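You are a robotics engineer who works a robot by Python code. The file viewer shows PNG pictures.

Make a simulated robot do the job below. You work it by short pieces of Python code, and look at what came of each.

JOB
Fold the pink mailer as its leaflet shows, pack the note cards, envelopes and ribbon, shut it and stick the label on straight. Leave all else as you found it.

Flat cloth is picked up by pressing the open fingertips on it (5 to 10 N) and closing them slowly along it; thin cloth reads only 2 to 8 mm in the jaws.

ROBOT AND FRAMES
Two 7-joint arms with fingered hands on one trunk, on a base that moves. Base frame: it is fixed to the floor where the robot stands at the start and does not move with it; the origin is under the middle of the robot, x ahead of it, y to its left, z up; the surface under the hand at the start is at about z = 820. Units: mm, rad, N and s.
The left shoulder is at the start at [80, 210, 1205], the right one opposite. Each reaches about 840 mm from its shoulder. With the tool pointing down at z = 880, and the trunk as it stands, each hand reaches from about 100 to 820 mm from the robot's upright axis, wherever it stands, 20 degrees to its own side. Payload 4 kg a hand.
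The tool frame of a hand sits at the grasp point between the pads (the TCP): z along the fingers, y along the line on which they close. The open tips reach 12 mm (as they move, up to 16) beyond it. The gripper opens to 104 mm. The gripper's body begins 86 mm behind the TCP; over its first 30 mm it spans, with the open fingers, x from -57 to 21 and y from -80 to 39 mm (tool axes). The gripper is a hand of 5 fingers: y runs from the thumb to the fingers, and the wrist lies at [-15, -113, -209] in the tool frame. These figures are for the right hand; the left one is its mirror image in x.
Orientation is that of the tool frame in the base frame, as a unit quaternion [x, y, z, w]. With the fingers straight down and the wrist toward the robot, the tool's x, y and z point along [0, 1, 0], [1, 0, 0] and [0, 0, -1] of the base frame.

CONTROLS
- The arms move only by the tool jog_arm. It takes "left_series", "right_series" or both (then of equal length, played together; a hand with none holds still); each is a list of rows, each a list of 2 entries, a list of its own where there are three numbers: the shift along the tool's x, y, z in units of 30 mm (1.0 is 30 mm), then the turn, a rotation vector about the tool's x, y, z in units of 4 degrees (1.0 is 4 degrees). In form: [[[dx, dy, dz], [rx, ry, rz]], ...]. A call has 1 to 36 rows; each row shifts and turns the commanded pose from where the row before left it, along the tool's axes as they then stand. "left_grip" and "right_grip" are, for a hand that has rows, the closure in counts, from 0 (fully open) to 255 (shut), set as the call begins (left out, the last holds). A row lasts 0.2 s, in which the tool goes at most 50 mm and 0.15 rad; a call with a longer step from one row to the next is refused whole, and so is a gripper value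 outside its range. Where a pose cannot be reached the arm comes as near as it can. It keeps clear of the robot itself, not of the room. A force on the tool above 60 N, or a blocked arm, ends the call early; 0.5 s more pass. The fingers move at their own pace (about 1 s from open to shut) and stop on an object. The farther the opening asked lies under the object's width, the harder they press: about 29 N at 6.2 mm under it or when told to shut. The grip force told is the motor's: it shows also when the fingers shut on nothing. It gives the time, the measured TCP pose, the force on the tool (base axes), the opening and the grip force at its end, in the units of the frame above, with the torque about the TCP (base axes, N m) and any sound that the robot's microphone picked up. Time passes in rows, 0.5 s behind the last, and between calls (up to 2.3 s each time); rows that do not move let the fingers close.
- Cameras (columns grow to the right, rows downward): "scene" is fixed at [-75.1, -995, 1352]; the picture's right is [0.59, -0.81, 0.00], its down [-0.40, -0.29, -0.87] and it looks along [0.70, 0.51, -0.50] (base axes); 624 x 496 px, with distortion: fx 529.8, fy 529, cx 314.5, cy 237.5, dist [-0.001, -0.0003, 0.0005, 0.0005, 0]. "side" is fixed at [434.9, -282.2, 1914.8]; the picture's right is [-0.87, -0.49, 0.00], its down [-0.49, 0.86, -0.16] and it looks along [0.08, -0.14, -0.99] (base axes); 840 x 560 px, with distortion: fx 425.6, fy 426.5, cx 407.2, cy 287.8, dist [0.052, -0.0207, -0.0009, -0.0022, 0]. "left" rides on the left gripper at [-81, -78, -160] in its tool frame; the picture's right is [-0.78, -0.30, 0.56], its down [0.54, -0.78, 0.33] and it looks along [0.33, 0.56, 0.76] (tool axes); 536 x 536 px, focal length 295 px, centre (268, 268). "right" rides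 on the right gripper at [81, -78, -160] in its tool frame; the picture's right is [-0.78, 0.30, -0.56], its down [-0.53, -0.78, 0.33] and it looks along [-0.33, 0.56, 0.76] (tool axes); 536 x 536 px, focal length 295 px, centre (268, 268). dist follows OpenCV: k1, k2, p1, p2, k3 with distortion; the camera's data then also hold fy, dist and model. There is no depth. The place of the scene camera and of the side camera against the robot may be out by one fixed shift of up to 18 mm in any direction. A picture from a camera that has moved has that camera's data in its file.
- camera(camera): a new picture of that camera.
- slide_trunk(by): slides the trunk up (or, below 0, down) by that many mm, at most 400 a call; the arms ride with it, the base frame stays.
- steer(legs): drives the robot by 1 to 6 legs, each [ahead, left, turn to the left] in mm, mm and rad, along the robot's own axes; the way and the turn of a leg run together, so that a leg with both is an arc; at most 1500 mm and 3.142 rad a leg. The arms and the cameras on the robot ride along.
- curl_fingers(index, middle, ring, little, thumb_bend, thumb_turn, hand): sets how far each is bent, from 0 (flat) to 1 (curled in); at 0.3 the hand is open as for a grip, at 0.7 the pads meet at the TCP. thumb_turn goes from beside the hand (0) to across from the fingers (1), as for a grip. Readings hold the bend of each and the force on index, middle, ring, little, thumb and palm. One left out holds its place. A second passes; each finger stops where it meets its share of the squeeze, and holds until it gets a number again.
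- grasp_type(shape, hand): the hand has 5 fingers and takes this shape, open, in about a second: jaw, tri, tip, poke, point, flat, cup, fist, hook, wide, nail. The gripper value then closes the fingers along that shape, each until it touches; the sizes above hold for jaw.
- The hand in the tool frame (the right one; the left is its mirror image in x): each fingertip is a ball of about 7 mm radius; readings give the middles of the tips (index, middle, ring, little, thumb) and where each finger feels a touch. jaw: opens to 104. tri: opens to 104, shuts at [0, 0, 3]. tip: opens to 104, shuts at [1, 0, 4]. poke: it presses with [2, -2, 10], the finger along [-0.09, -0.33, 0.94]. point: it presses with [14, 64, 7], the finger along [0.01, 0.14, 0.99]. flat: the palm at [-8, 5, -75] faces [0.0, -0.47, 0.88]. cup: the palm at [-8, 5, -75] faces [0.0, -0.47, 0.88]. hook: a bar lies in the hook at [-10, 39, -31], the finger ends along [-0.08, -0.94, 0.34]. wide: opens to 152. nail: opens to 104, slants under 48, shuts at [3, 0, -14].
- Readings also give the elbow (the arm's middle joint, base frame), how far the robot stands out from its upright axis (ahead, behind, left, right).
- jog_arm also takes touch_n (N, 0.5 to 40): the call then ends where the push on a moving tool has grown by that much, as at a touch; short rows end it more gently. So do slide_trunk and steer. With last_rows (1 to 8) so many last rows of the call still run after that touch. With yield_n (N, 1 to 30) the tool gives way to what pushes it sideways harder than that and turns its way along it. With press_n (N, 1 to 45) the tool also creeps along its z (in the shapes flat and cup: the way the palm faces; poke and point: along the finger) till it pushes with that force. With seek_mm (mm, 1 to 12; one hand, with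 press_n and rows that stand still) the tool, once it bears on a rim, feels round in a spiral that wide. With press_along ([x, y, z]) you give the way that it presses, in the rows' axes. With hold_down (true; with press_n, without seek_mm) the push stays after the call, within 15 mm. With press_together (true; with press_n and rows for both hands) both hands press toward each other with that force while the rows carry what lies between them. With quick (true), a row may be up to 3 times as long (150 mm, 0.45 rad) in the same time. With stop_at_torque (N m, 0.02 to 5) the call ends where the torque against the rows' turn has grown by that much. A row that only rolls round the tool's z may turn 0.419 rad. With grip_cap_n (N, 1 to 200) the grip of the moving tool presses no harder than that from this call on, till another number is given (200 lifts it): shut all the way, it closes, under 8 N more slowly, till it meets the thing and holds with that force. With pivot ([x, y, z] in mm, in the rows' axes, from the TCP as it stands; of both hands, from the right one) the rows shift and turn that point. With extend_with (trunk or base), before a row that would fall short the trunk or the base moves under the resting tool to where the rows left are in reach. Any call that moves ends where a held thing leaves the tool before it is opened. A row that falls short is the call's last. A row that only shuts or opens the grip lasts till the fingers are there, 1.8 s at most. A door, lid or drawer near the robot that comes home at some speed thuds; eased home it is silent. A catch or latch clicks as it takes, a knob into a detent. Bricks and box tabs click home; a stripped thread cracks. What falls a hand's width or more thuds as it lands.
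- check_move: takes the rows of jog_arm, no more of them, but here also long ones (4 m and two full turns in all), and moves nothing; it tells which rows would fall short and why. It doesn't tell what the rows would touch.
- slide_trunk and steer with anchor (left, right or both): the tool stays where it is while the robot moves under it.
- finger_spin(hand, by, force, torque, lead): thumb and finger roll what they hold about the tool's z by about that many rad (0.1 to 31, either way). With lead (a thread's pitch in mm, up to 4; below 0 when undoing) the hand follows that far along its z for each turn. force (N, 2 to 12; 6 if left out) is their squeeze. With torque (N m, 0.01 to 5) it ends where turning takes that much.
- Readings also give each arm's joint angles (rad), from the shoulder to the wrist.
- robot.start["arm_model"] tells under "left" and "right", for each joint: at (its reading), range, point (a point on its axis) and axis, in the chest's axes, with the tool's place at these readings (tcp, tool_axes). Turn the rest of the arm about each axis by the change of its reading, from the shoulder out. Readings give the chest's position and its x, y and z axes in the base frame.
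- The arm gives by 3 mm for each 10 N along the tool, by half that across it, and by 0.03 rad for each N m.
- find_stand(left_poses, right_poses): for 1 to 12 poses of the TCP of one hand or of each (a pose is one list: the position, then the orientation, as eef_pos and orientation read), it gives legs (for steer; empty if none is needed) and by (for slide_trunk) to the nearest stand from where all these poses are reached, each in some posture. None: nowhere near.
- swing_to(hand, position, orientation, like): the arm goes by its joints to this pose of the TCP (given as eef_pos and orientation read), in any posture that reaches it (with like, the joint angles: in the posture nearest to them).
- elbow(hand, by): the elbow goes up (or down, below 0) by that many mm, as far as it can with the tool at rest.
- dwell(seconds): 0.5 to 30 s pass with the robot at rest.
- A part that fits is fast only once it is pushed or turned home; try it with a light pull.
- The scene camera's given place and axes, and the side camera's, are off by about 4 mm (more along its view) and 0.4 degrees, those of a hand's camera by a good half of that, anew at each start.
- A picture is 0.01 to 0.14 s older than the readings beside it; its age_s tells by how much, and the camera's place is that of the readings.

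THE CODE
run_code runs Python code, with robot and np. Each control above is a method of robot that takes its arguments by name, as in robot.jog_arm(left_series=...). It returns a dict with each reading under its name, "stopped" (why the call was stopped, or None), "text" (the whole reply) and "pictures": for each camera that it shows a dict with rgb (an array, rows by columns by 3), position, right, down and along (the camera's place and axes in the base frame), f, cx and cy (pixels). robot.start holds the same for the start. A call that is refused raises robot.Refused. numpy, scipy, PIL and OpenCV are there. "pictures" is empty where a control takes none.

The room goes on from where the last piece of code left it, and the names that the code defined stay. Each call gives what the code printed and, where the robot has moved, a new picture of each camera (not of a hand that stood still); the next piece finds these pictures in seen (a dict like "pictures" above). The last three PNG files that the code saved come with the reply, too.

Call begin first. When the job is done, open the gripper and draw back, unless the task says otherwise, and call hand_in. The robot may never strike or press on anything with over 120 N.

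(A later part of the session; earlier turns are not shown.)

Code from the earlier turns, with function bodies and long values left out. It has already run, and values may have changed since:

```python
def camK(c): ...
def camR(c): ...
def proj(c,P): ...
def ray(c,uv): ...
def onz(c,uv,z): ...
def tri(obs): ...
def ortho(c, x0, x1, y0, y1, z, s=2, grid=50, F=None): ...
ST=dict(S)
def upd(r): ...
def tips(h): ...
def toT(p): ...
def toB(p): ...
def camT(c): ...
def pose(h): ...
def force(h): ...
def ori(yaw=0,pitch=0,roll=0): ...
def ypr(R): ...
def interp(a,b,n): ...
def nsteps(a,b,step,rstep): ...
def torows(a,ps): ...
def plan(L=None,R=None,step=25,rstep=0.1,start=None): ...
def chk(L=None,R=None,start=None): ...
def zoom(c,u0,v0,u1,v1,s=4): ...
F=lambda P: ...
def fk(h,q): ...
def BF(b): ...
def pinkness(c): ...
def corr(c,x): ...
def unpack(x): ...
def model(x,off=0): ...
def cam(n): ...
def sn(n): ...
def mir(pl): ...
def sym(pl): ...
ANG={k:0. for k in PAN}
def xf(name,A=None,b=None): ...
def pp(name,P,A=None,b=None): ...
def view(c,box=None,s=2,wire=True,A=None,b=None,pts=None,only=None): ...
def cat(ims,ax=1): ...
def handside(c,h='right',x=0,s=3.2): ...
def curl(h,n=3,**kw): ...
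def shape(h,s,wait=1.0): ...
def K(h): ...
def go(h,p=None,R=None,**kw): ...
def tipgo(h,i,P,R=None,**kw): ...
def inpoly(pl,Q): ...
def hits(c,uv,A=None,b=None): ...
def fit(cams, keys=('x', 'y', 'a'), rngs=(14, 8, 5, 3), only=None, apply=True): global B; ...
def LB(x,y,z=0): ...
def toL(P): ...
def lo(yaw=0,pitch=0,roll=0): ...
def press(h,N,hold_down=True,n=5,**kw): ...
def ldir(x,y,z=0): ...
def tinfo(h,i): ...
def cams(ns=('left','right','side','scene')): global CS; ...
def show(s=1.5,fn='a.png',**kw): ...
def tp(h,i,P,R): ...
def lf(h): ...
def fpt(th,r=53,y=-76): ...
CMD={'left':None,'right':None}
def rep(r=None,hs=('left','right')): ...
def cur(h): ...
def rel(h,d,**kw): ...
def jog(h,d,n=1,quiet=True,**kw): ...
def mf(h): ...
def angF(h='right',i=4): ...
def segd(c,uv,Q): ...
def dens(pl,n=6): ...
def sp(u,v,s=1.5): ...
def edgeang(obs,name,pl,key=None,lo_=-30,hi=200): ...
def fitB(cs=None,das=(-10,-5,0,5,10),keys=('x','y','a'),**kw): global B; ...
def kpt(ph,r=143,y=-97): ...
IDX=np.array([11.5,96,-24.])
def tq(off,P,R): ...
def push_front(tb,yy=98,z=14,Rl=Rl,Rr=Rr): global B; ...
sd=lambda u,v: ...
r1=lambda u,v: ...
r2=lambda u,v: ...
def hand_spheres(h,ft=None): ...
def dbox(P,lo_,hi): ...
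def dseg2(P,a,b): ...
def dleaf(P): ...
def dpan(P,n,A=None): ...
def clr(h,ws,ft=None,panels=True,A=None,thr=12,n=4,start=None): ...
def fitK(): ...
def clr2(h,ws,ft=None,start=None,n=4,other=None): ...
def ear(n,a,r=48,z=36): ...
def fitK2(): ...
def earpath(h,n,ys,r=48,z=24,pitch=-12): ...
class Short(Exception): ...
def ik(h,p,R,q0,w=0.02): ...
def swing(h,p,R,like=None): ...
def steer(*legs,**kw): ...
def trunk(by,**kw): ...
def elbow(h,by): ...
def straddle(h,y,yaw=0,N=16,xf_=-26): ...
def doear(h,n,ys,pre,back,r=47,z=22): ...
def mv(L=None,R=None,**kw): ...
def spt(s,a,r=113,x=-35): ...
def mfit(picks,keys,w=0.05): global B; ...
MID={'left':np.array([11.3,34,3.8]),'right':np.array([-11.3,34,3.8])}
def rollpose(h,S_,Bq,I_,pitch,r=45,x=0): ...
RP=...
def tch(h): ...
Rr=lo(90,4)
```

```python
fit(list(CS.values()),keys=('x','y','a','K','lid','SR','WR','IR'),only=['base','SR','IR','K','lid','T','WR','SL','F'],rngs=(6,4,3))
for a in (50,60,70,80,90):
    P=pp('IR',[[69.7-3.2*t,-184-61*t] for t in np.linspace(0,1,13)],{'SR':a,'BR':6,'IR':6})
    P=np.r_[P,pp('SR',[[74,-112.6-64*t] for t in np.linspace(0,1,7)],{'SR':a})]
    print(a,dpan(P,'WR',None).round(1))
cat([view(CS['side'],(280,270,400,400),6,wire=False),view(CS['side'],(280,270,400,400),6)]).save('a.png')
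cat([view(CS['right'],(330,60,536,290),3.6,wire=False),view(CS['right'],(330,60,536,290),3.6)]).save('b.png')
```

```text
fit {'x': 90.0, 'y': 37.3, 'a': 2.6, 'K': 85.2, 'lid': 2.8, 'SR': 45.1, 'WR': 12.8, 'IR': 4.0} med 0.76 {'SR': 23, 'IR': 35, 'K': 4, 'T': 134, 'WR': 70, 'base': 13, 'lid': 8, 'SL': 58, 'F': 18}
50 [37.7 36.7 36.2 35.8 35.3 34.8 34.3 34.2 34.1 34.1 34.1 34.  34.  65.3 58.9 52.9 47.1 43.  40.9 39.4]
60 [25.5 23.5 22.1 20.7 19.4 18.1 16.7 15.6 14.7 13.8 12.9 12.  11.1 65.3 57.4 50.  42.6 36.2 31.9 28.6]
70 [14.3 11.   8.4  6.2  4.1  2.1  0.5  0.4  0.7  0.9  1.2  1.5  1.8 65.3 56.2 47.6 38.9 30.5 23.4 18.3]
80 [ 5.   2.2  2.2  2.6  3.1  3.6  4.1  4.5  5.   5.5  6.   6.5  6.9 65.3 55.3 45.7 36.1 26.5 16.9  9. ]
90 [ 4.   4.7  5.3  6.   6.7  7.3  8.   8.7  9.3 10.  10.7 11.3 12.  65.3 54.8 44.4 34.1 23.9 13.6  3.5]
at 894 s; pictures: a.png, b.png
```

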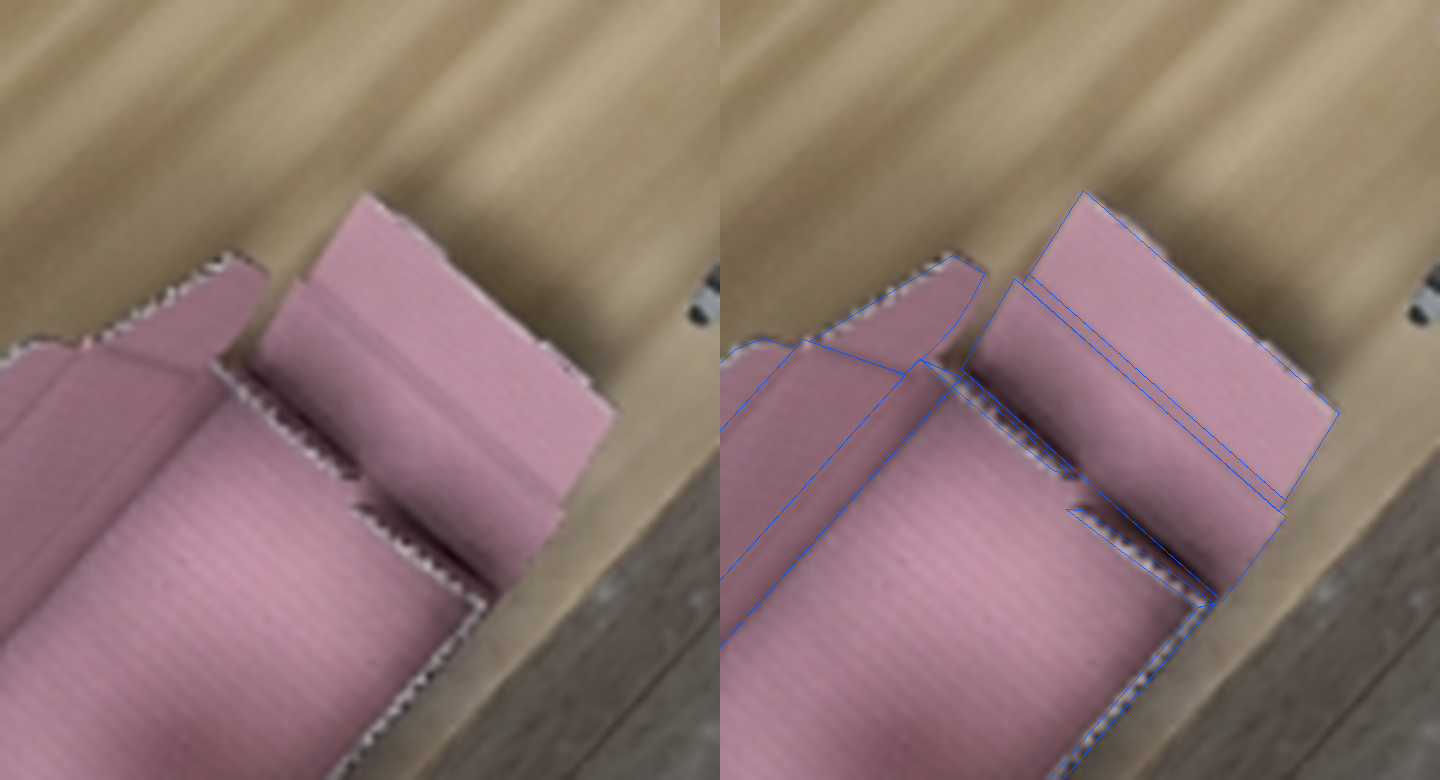

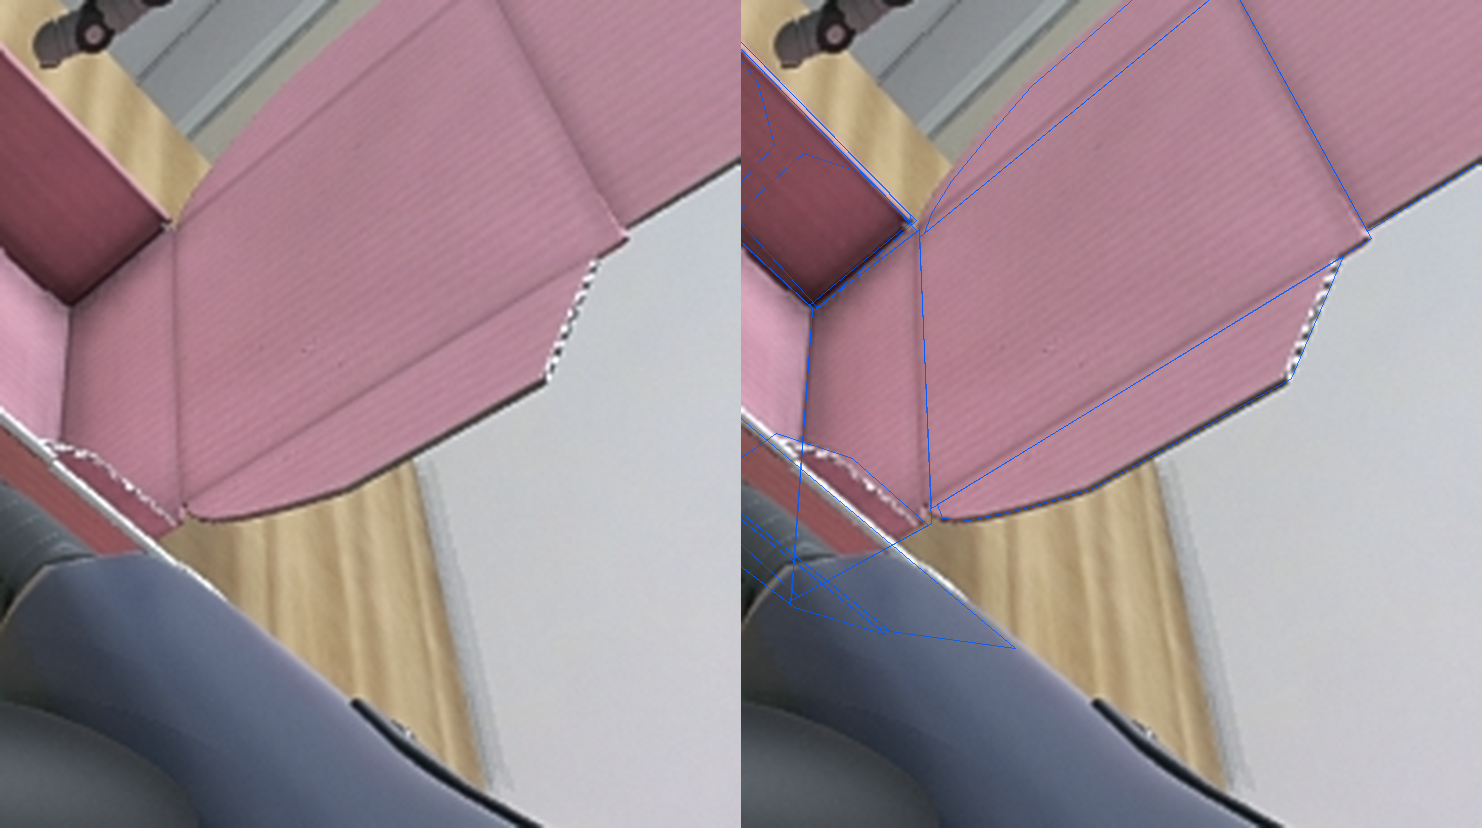

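```python
shape('left','jaw',1.5)
straddle('left',40)
cams();fit(list(CS.values()),keys=('x','y','a','K','lid','SR','WR'),only=['base','SR','IR','K','lid','T','WR','SL','F'],rngs=(6,4,3))
Rw=lo(25,8)
def wpt(s,w,l,u=205,r=45,side=1): return pp('W'+s,[u,(101.7+r)*(1 if s=='L' else -1),8.5*side],{'W'+s:w,'lid':l})
print(toL(wpt('R',13,2)),toL(wpt('R',-20,-12)))
W=[tq(IDX,LB(-40,-250,170),lo(65,6)),tq(IDX,wpt('R',13,2)+ldir(-30,0,5),Rw)]
clr('right',W,start=pose('right'),thr=25);clr2('right',W,start=pose('right'))
W2=[tq(IDX,wpt('R',w,l),Rw) for w,l in((13,2),(0,-6),(-10,-10),(-20,-12))]
clr('right',W2[-1],A={'WR':-20,'lid':-12},thr=25)
chk(R=W+W2);show()
```

```text
left p [27.3 74.7 14. ] ypr [ 2.7  1.2 -0.2] F [-0.1 -1.2  0.8] w 55.3 ff [0.0, 1.6, 0.0, 0.1, 0.1, 0.0]
  STOPPED: stopped in row 8 (left hand): the force on the tool changed by as much as was asked; the c
[[-26.0, 34.0, 13.0], [-26.0, 51.0, 11.0], [-25.0, 67.0, 15.0], [-23.0, 83.0, 29.0], [-96.0, 40.0, 10.0]] [-2.37  1.28 16.8 ]
fit {'x': 91.0, 'y': 38.9, 'a': 2.4, 'K': 82.9, 'lid': 6.0, 'SR': 43.5, 'WR': 12.3} med 0.74 {'SR': 15, 'SL': 54, 'base': 44, 'K': 3, 'lid': 6, 'T': 123, 'WR': 62, 'F': 46, 'IR': 27}
[  67.65 -143.63  135.37] [ 109.57 -146.89  127.77]
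  clr right {}
  hands (41.5, 'th', 'cam', 1)
  clr right {'WR': (-0.2, 'f0', 0)}
every row is in reach
right fingertips at the last pose, as now bent (base frame): [[684.0, -272.0, 946.0], [585.0, -318.0, 965.0], [585.0, -333.0, 970.0], [588.0, -345.0, 975.0], [516.0, -215.0, 992.0]]
at 906 s; pictures: scene, left, side, a.png
```

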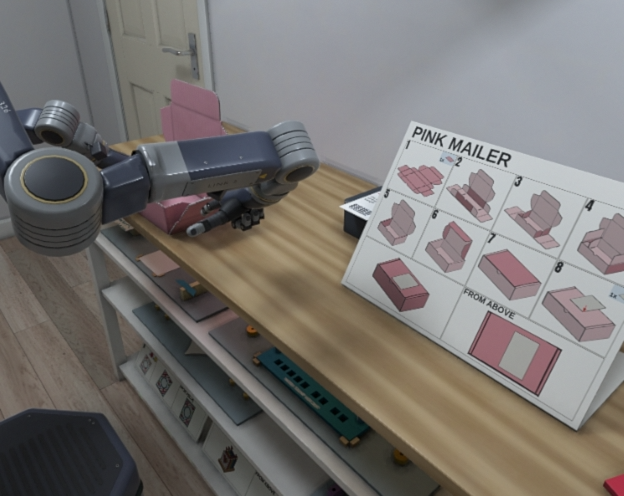

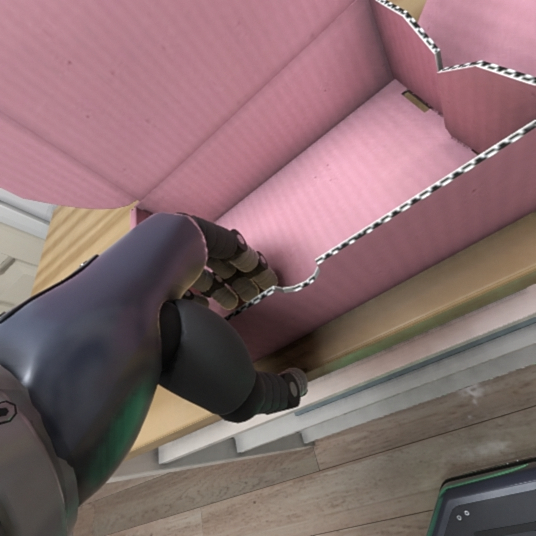

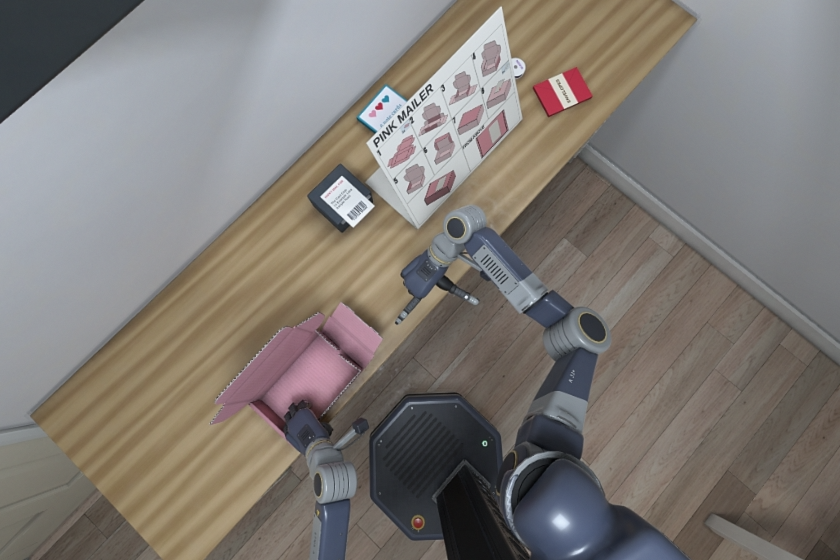

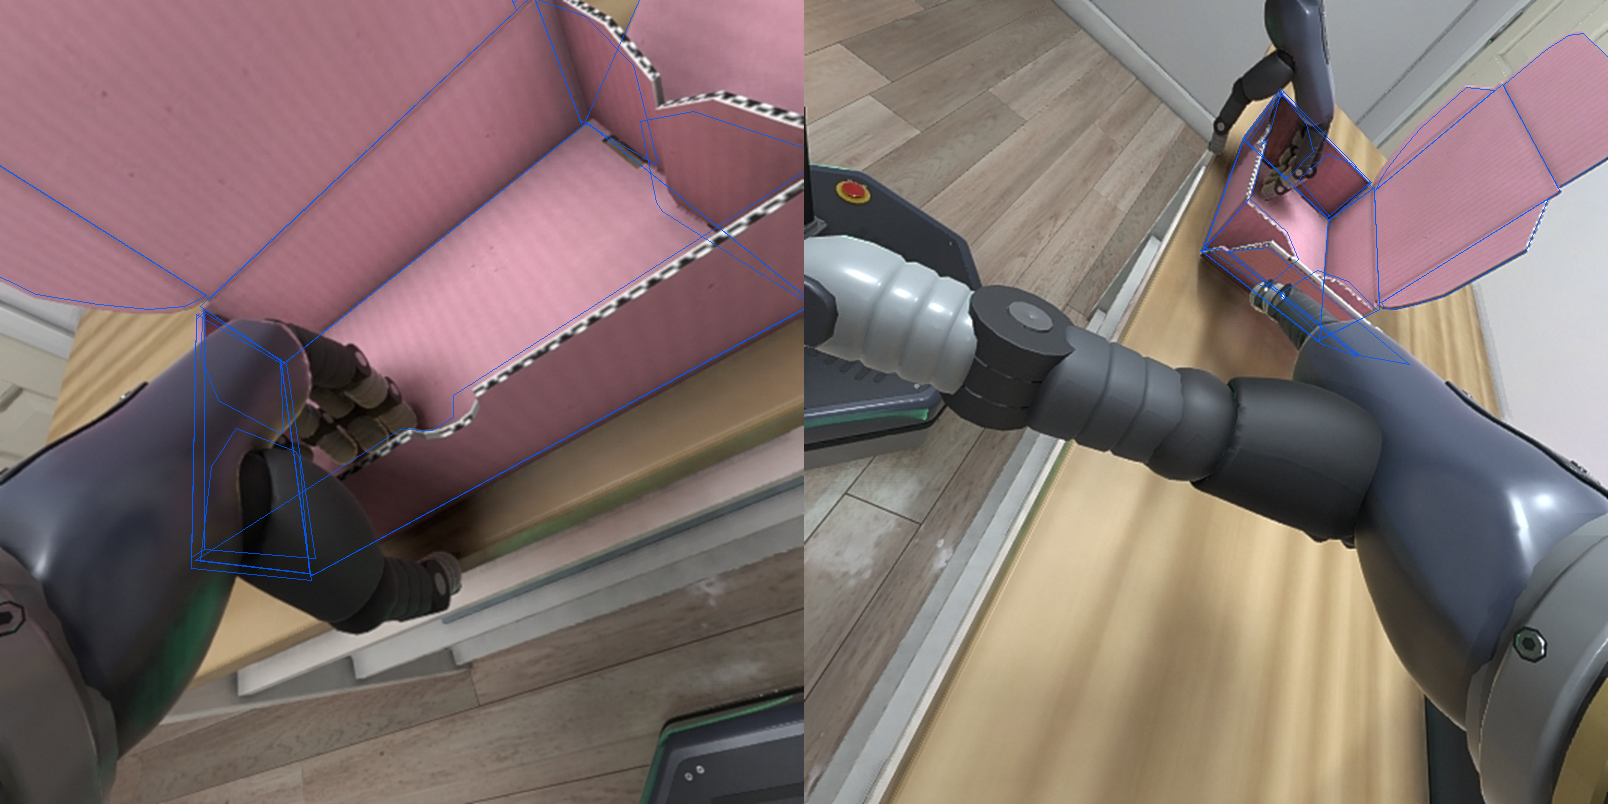

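```python
B=np.array([90,37.3,2.5]);ANG.update(K=86,lid=2)
Rw=lo(30,8)
W=[tq(IDX,LB(-40,-250,170),lo(65,6)),tq(IDX,wpt('R',13,2)+ldir(-25,0,3),Rw)]
mv(R=W,quiet=True)
for w,l in((13,2),(0,-5),(-10,-9),(-20,-12)):
    mv(R=tq(IDX,wpt('R',w,l),Rw),step=4,hold=2,quiet=True);print(w,l,mf('right'));tinfo('right',0)
    if np.linalg.norm(mf('right'))>5: break
A0=dict(ANG);ANG.update(WR=w,lid=l);cams();fit(list(CS.values()),keys=('lid','WR'),only=['lid','T','WR'],rngs=(14,8,4,3));show(fn='b.png')
mv(R=tq(IDX,wpt('R',13,2)+ldir(-30,-10,3),Rw),step=6,hold=2,quiet=True)
ANG.update(WR=3,lid=0);cams();fit(list(CS.values()),keys=('lid','WR'),only=['lid','T','WR'],rngs=(14,8,4,3));show()
```

```text
13 2 [-0.  -0.3  0.2]
   right tip [  61.3 -142.8  134. ] touch [  53.8 -148.3  122.5] F [-0.   0.1  0.3] ff [0.0, 0.0, 0.0, 0.0, 0.0, 0.1]
0 -5 [-0.4  0.7  0.6]
   right tip [  75.7 -146.6  131.4] touch [  84.8 -145.1  131.4] F [-0.7  0.7 -0.3] ff [0.4, 0.1, 0.0, 0.1, 0.0, 0.1]
-10 -9 [-1.2  0.1  0.2]
   right tip [  94.1 -150.7  132. ] touch [ 103.  -150.7  135.3] F [-1.   0.7  0.4] ff [1.3, 0.0, 0.0, 0.0, 0.1, 0.0]
-20 -12 [-1.4 -0.   0.3]
   right tip [ 104.3 -150.1  129.1] touch [ 112.9 -150.4  130.1] F [-1.9 -1.8 -0.2] ff [1.4, 0.1, 0.0, 0.0, 0.0, 0.0]
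fit {'lid': -11.3, 'WR': -25.7} med 1.3 {'T': 88, 'WR': 43}
fit {'lid': -5.1, 'WR': -13.0} med 1.15 {'T': 92, 'WR': 76}
at 920 s; pictures: scene, right, side, b.png, a.png
```

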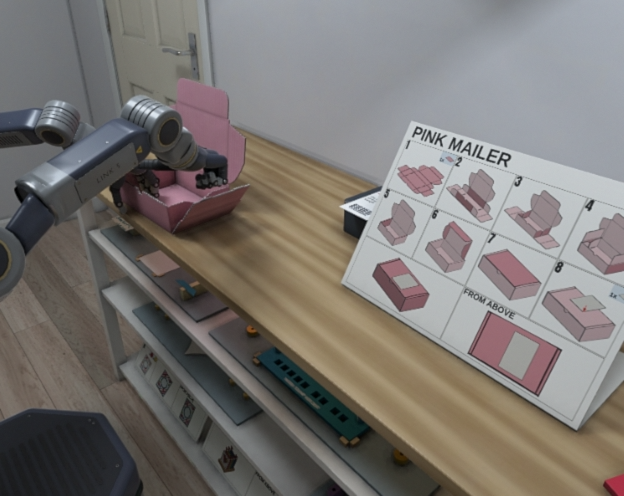

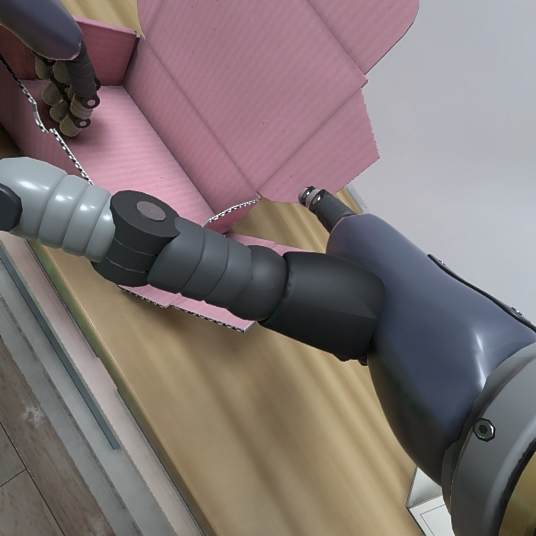

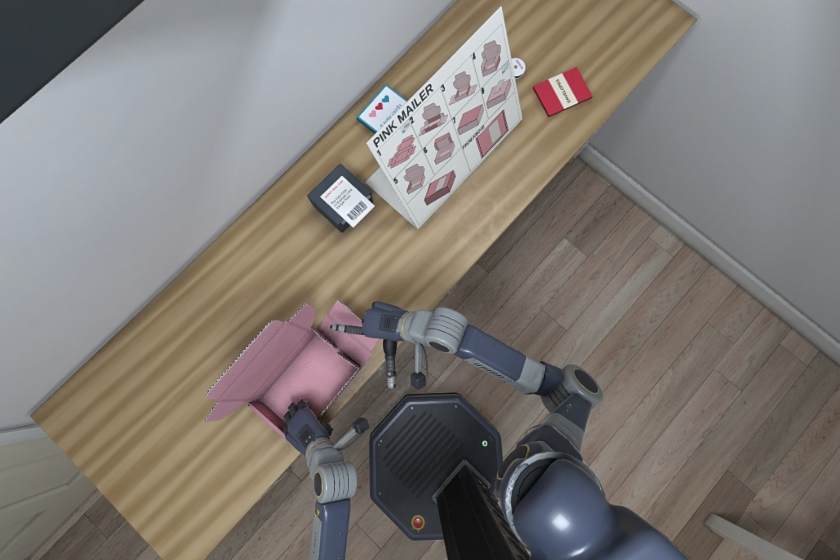

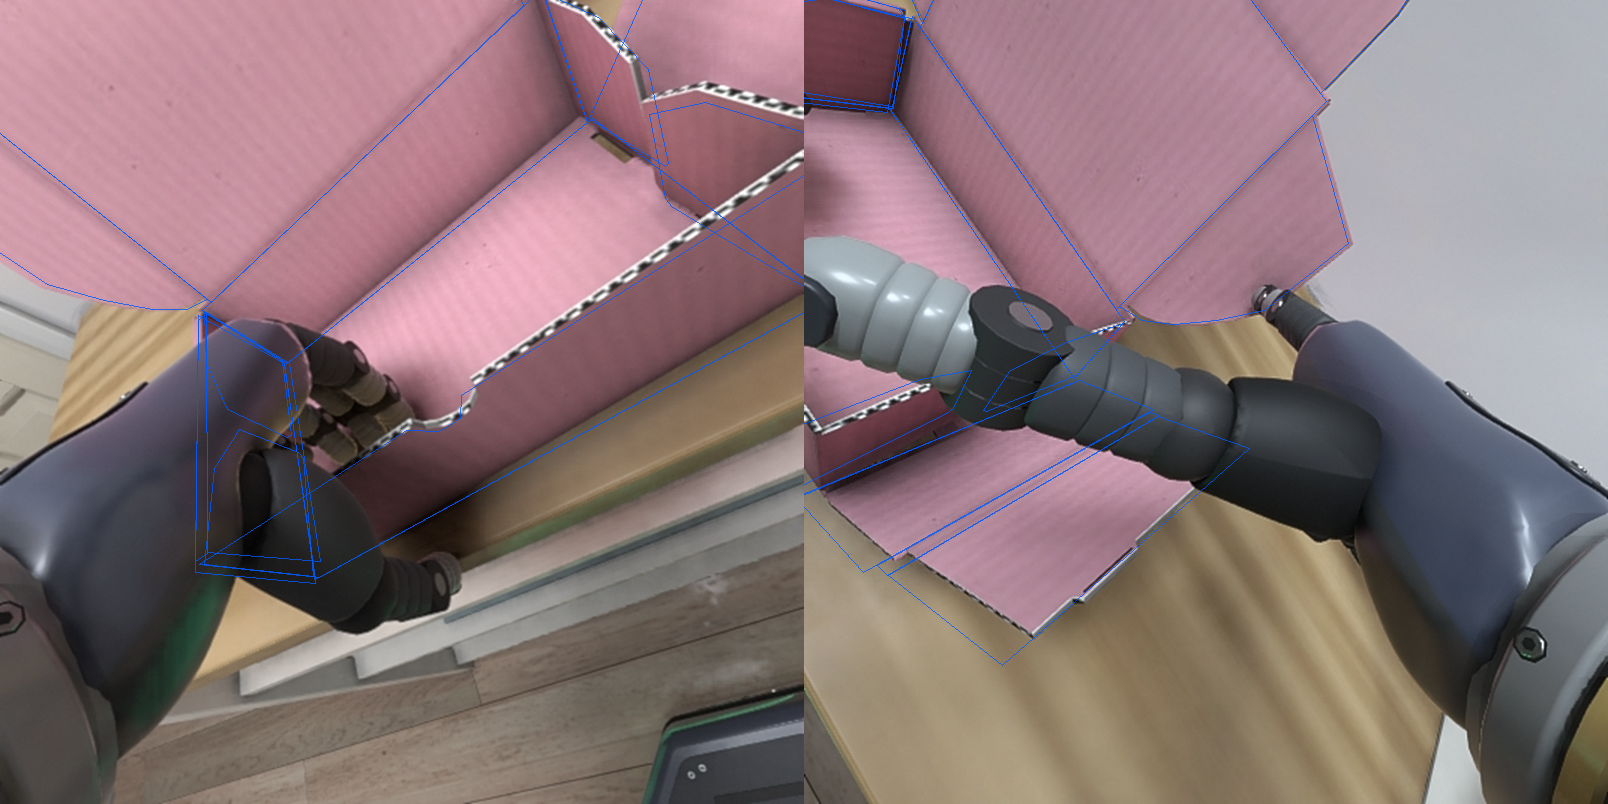

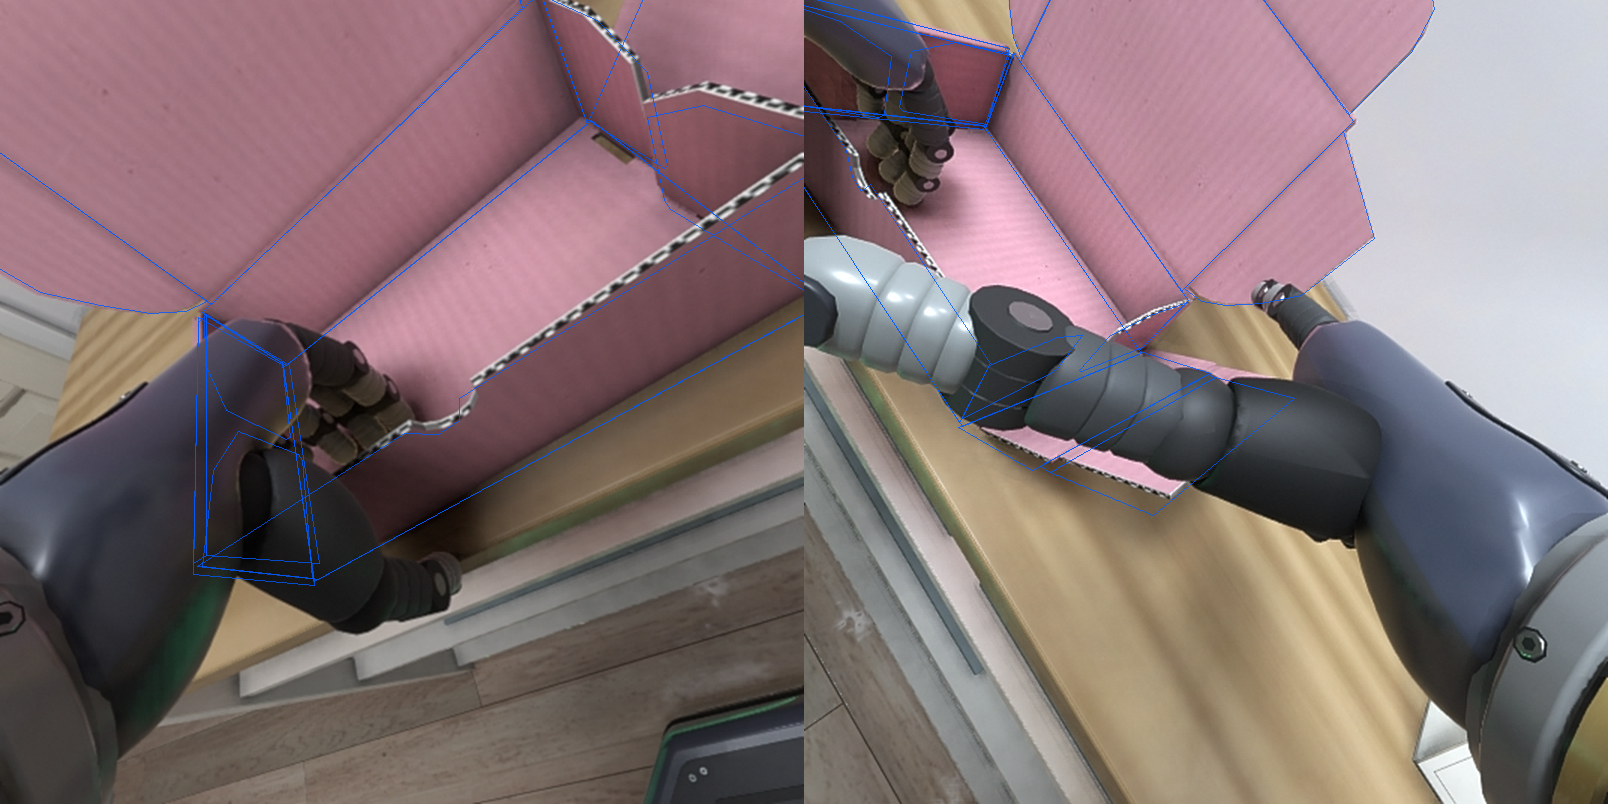

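```python
mv(R=[tq(IDX,LB(-20,-240,175),lo(65,6)),(LB(-11,-290,130),lo(90,20))],quiet=True)
shape('right','jaw',1.5);go('right',hold=5,right_grip=120,quiet=True);print(ST['right_fingertips'],toT(ST['right_elbow']),ST['right_joint angles'])
cams();fit([CS['right'],CS['side'],CS['scene']],keys=('x','y','a','K','lid','SR','WR'),only=['base','SR','IR','K','lid','T','WR','SL','F'],rngs=(8,6,4,3));show()
for a in RP:
    w,A=rollpose('right',*a);print(a,toL(w[0]+w[1]@MID['right']).round(0));clr('right',w,A=A);clr2('right',w)
chk(R=[rollpose('right',*a)[0] for a in RP])
```

```text
[[6.2, 33.6, 4.3], [-12.0, 34.8, 4.0], [-28.1, 35.6, -0.3], [-43.0, 36.7, -12.4], [-0.4, -34.8, 3.3]] [-186.66 -401.46  285.5 ] [1.037, 1.054, -1.211, 0.981, 1.936, -1.71, -1.686]
fit {'x': 97.0, 'y': 40.6, 'a': 2.9, 'K': 87.9, 'lid': -5.4, 'SR': 45.2, 'WR': -6.5} med 0.76 {'base': 20, 'SR': 25, 'IR': 45, 'lid': 4, 'T': 120, 'WR': 32, 'SL': 37, 'F': 15, 'K': 1}
(38, 0, 0, 32) [   0. -210.   66.]
  clr right {'IR': (-9.1, 'f0', 0)}
  hands (202.3, 'f0', 'cam', 0)
(55, 4, 4, 32) [   0. -181.   97.]
  clr right {'IR': (-9.4, 'f1', 0)}
  hands (172.6, 'f0', 'cam', 0)
(72, 7, 7, 30) [  -0. -145.  114.]
  clr right {'IR': (-5.1, 'f1', 0)}
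  hands (145.0, 'f0', 'cam', 0)
(90, 8, 8, 28) [  -0. -107.  118.]
  clr right {'IR': (-0.7, 'f1', 0)}
  hands (120.9, 'f0', 'palm', 0)
(90, 30, 12, 24) [  0. -85. 111.]
  clr right {'IR': (-0.5, 'f1', 0)}
  hands (98.4, 'f0', 'palm', 0)
(90, 50, 15, 18) [  0. -70.  97.]
  clr right {'IR': (-0.4, 'f0', 0)}
  hands (81.0, 'f0', 'palm', 0)
(90, 72, 18, 13) [ -0. -60.  76.]
  clr right {'SR': (6.5, 'th', 0), 'BR': (7.1, 'th', 0), 'IR': (-0.6, 'f0', 0)}
  hands (69.6, 'f0', 'palm', 0)
(90, 85, 25, 12) [ -0. -60.  59.]
  clr right {'SR': (6.2, 'th', 0), 'IR': (-0.6, 'f0', 0)}
  hands (69.0, 'f0', 'palm', 0)
(90, 90, 40, 10) [  0. -65.  43.]
  clr right {'SR': (11.9, 'th', 0), 'IR': (-0.6, 'f0', 0)}
  hands (71.7, 'f1', 'f0', 0)
every row is in reach
right fingertips at the last pose, as now bent (base frame): [[579.0, -168.0, 862.0], [596.0, -170.0, 862.0], [613.0, -174.0, 866.0], [628.0, -176.0, 878.0], [573.0, -236.0, 851.0]]
at 928 s; pictures: scene, right, side, a.png
```

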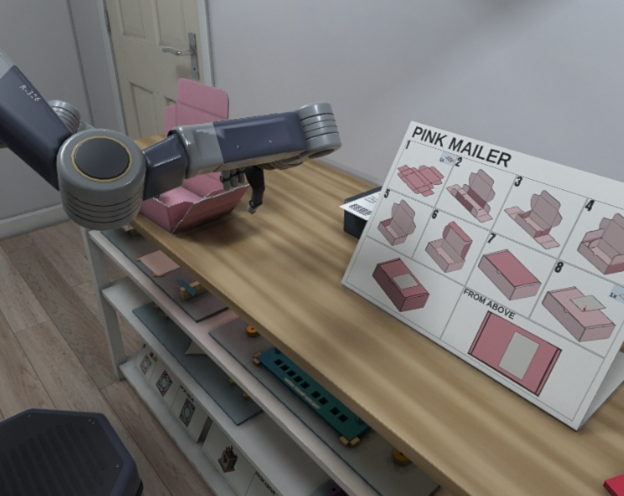

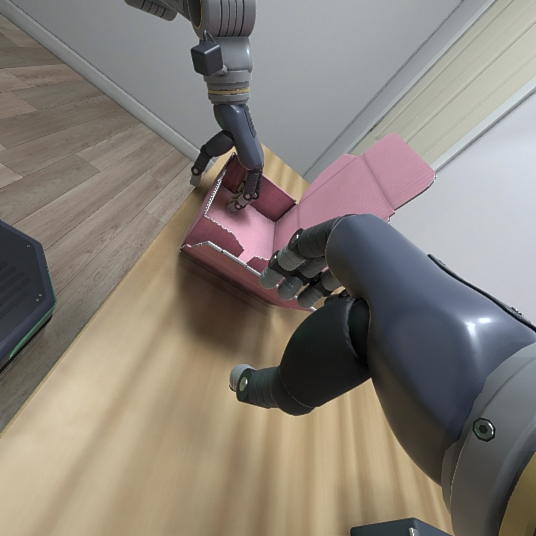

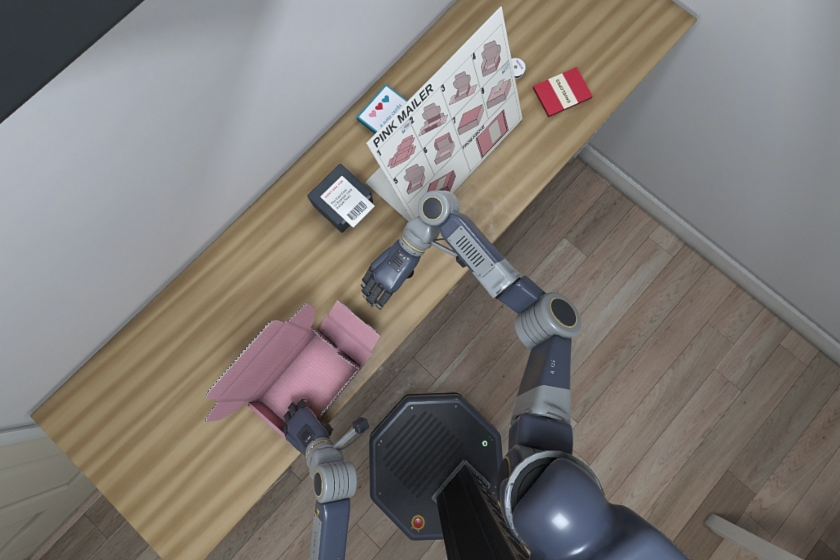

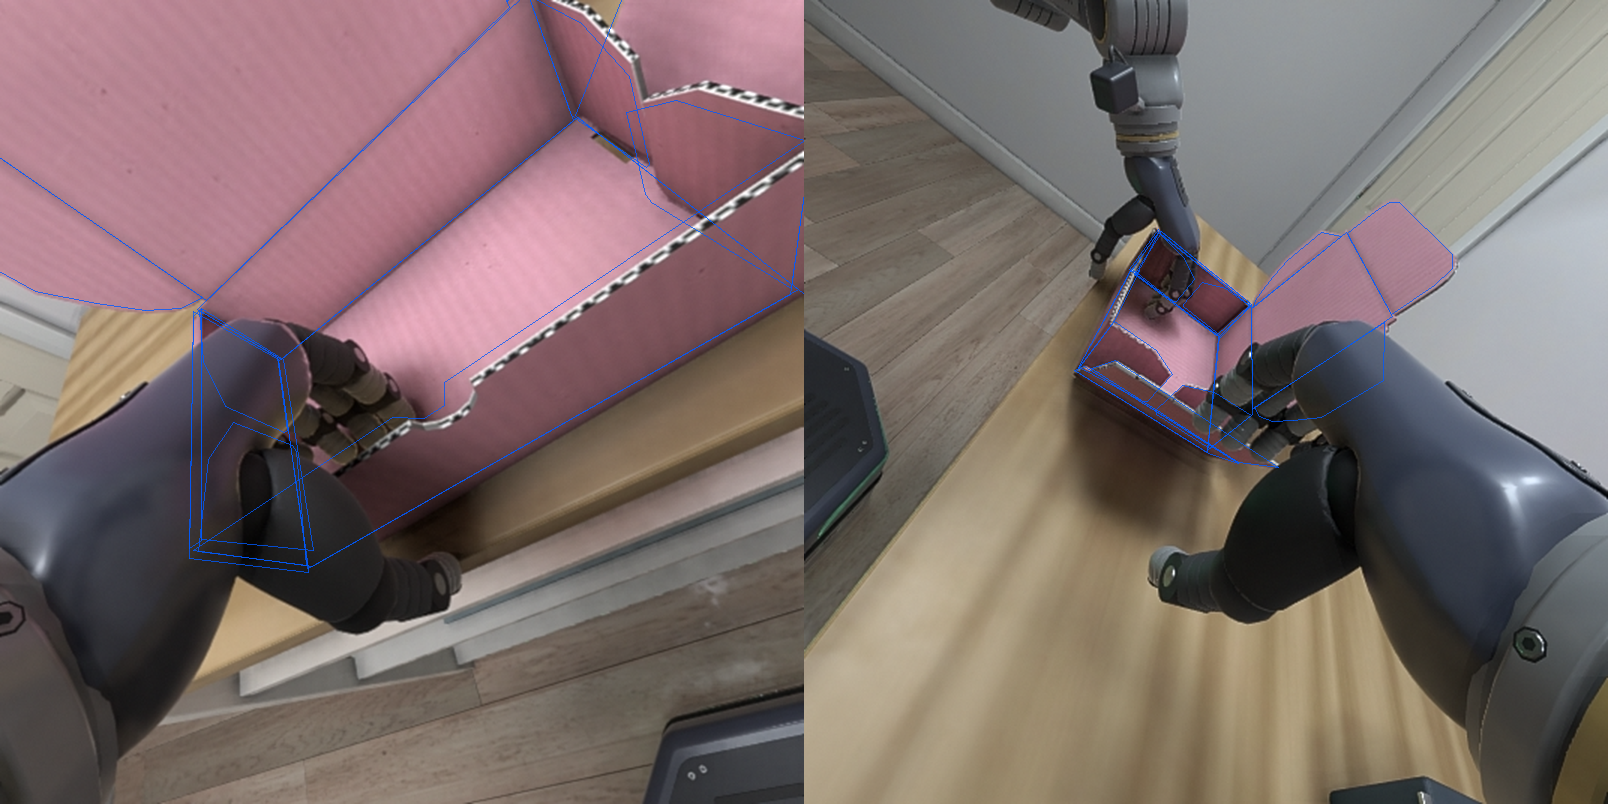

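```python
B=np.array([95.5,40,2.9])
w0=rollpose('right',*RP[0])[0]
mv(R=[(w0[0]+ldir(0,-45,20),w0[1]),(w0[0]+ldir(0,-25,0),w0[1])],quiet=True)
for a in RP[:6]:
    w,A=rollpose('right',*a);mv(R=w,step=4,hold=2,quiet=True);print(a);tch('right')
    if np.linalg.norm(mf('right'))>6: break
ANG.update(A);cams();show()
```

```text
(38, 0, 0, 32)
    mid [   2. -207.   66.] F [-0.1 -0.5 -0.1] ff [0.0, 0.1, 0.0, 0.1, 0.0, 0.0] [[-16.0, -164.0, 126.0], None, None, None, None]
(55, 4, 4, 32)
    mid [   1. -181.   95.] F [ 0.1 -0.2 -0.2] ff [0.1, 0.3, 0.0, 0.0, 0.0, 0.1] [None, [0.0, -171.0, 120.0], None, None, None]
(72, 7, 7, 30)
    mid [   1. -144.  114.] F [-0.3 -0.6  0.2] ff [0.1, 0.8, 0.0, 0.0, 0.1, 0.0] [None, [0.0, -133.0, 130.0], None, None, None]
(90, 8, 8, 28)
    mid [   2. -108.  119.] F [ 0.1 -2.  -0. ] ff [1.3, 0.4, 0.0, 0.0, 0.1, 0.0] [[-19.0, -103.0, 112.0], [-3.0, -99.0, 119.0], None, None, None]
(90, 30, 12, 24)
    mid [  2. -85. 109.] F [-0.  -2.1  1.2] ff [2.1, 0.0, 0.0, 0.1, 0.0, 0.0] [[-19.0, -78.0, 104.0], None, None, None, None]
(90, 50, 15, 18)
    mid [ -0. -70.  95.] F [ 0.8 -1.1  1.5] ff [1.8, 0.0, 0.0, 0.0, 0.0, 0.0] [[-22.0, -63.0, 88.0], None, None, None, None]
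at 944 s; pictures: scene, right, side, a.png
```

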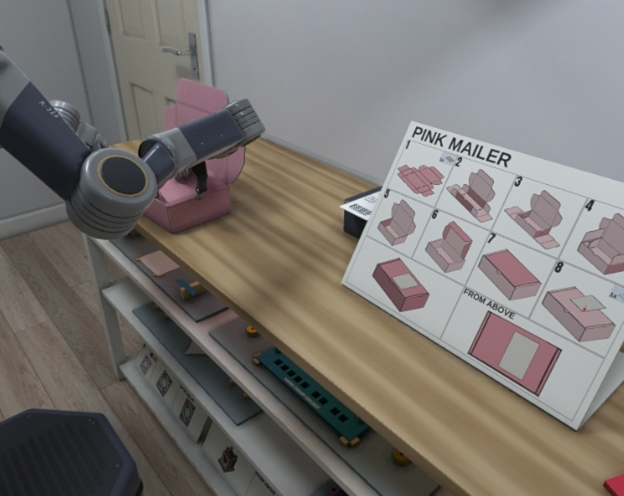

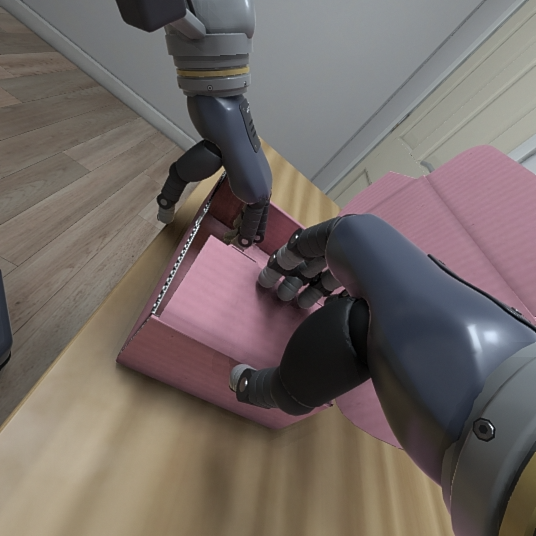

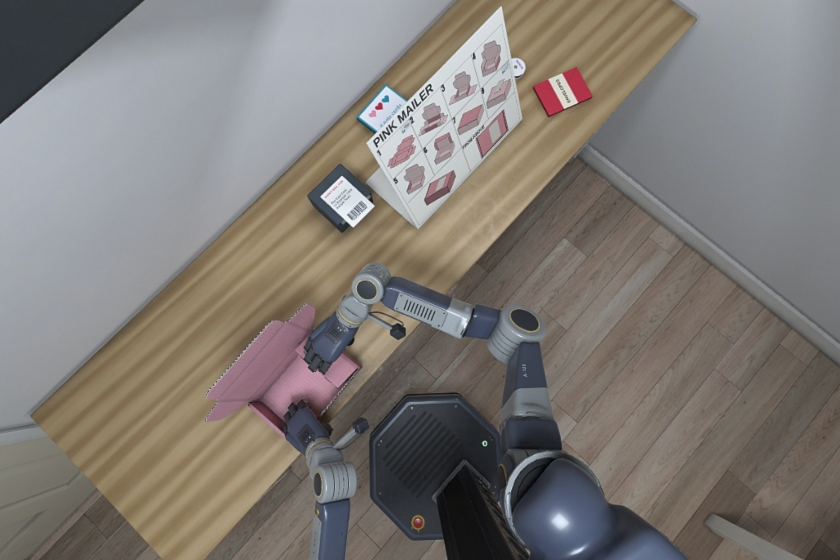

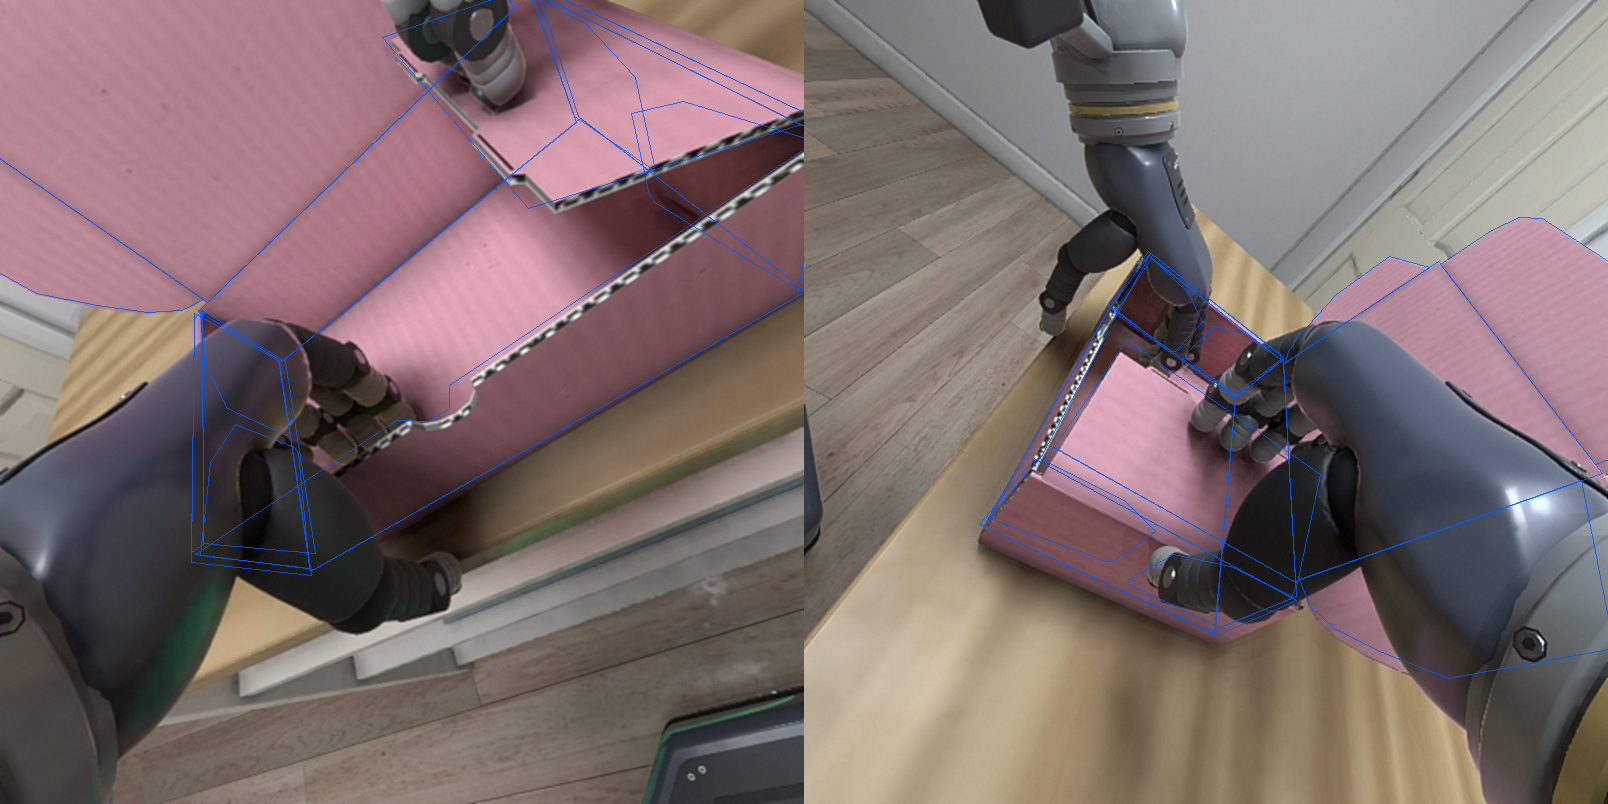

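```python
mfit([(sp(979,545),'SR',(-74,-112.6,-1.5)),(sp(1218,642),'SR',(74,-112.6,-1.5)),(sp(1031,473),'SR',(-74,-176.5,-1.5))],('x','y','a'))
show()
```

```text
mfit {'x': 94.5, 'y': 36.0, 'a': 4.6} res [-1.4 -2.6  1.3  0.   0.3  1.1]
at 944 s; pictures: a.png
```

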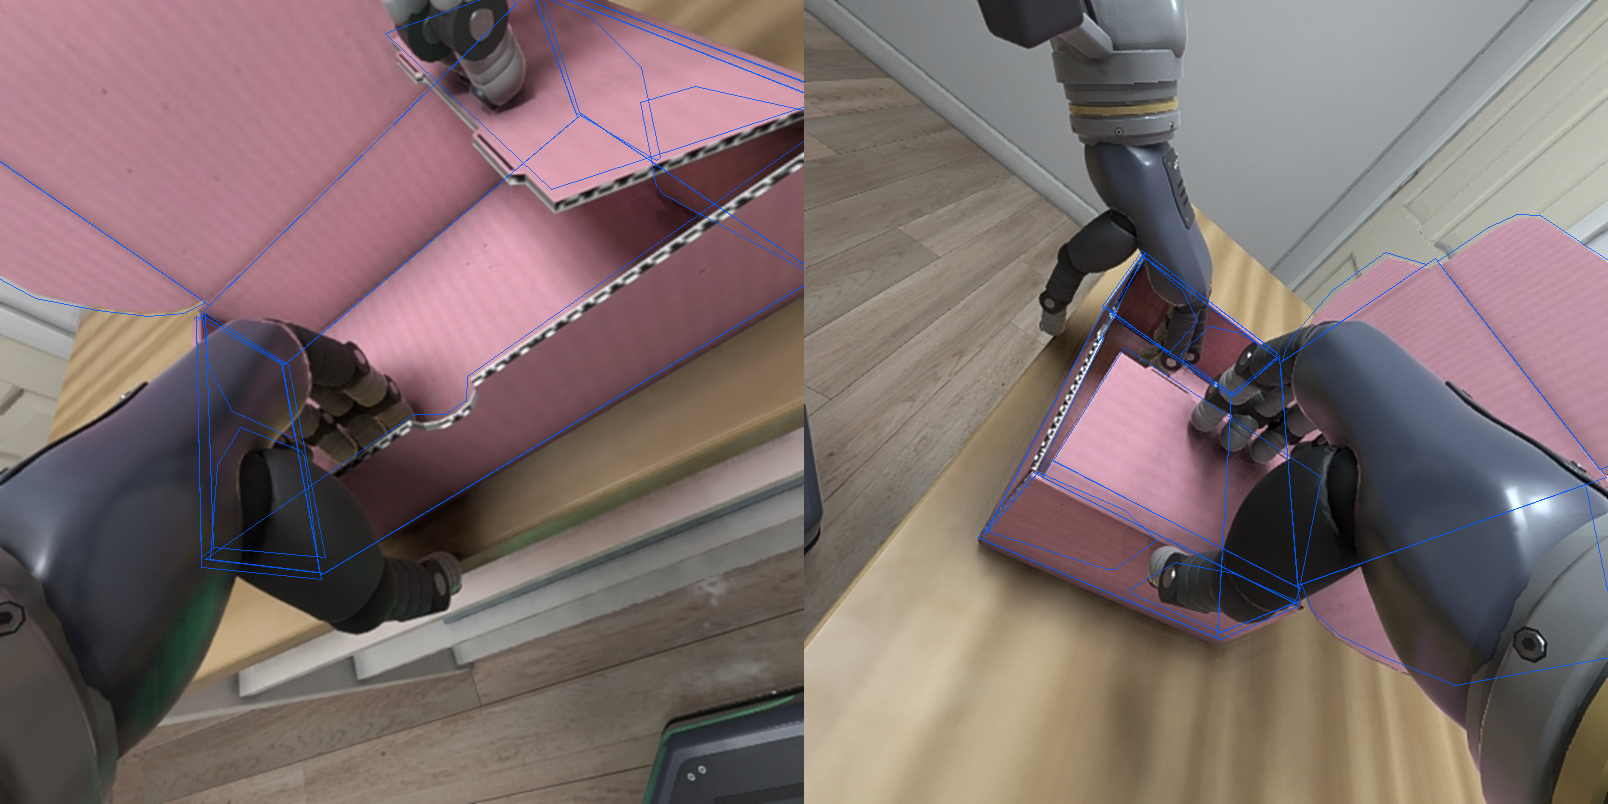

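```python
B=np.array([94.5,36,3.8])
for a in RP[6:]:
    w,A=rollpose('right',*a)
    r=go('right',*w,step=4,touch_n=10,quiet=True,hold=1); print(a); tch('right')
    ANG.update(A)
    if r['stopped']: rep(r);raise Exception('stop')
for (y,z,g,pt) in [(103,32,145,8),(104,25,172,4)]:
    r=go('right',LB(-11,-y,z),lo(90,pt),step=3,touch_n=12,quiet=True,right_grip=g,grip_cap_n=10,hold=2); tch('right'); rep(r,('right',))
    print(toL(tips('right')).round(0).tolist())
    if r['stopped']: break
ANG['IR']=68
cams(); show()
```

```text
(90, 72, 18, 13)
    mid [  1. -59.  77.] F [ 0.7 -1.1  1.5] ff [0.0, 1.9, 0.1, 0.1, 0.1, 0.1] [None, [-1.0, -58.0, 69.0], None, None, None]
(90, 85, 25, 12)
    mid [  1. -58.  59.] F [ 0.7 -1.1  1.5] ff [0.1, 1.9, 0.0, 0.0, 0.0, 0.0] [None, [2.0, -56.0, 50.0], None, None, None]
(90, 90, 40, 10)
    mid [  2. -63.  43.] F [ 0.7 -1.1  1.5] ff [0.8, 1.3, 0.0, 0.0, 0.0, 0.0] [[-16.0, -66.0, 40.0], [3.0, -63.0, 37.0], None, None, None]
    mid [  2. -72.  31.] F [-0.3  1.8  1.6] ff [1.2, 1.2, 0.0, 0.0, 0.0, 0.0] [[-15.0, -77.0, 28.0], [2.0, -76.0, 28.0], None, None, None]
  right p [ 92.1 -66.7  31.4] ypr [93.6  8.3  0.2] F [-0.3  2.1  0.8] w 44.4 ff [1.2, 1.2, 0.0, 0.0, 0.0, 0.0]
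[[-15.0, -72.0, 32.0], [2.0, -72.0, 31.0], [19.0, -73.0, 36.0], [34.0, -72.0, 47.0], [-10.0, -132.0, 24.0]]
    mid [  0. -80.  23.] F [0.3 1.1 0.8] ff [1.6, 0.8, 0.0, 0.0, 2.3, 0.1] [[-17.0, -86.0, 20.0], [0.0, -86.0, 21.0], None, None, [-10.0, -117.0, 23.0]]
  right p [ 90.7 -68.6  25.6] ypr [93.6  4.   0.1] F [ 0.7 -0.  -0.5] w 32.6 ff [1.6, 0.8, 0.0, 0.0, 2.3, 0.1]
[[-16.0, -81.0, 23.0], [0.0, -80.0, 23.0], [17.0, -82.0, 28.0], [32.0, -85.0, 39.0], [-11.0, -123.0, 22.0]]
at 952 s; pictures: scene, right, side, a.png
```

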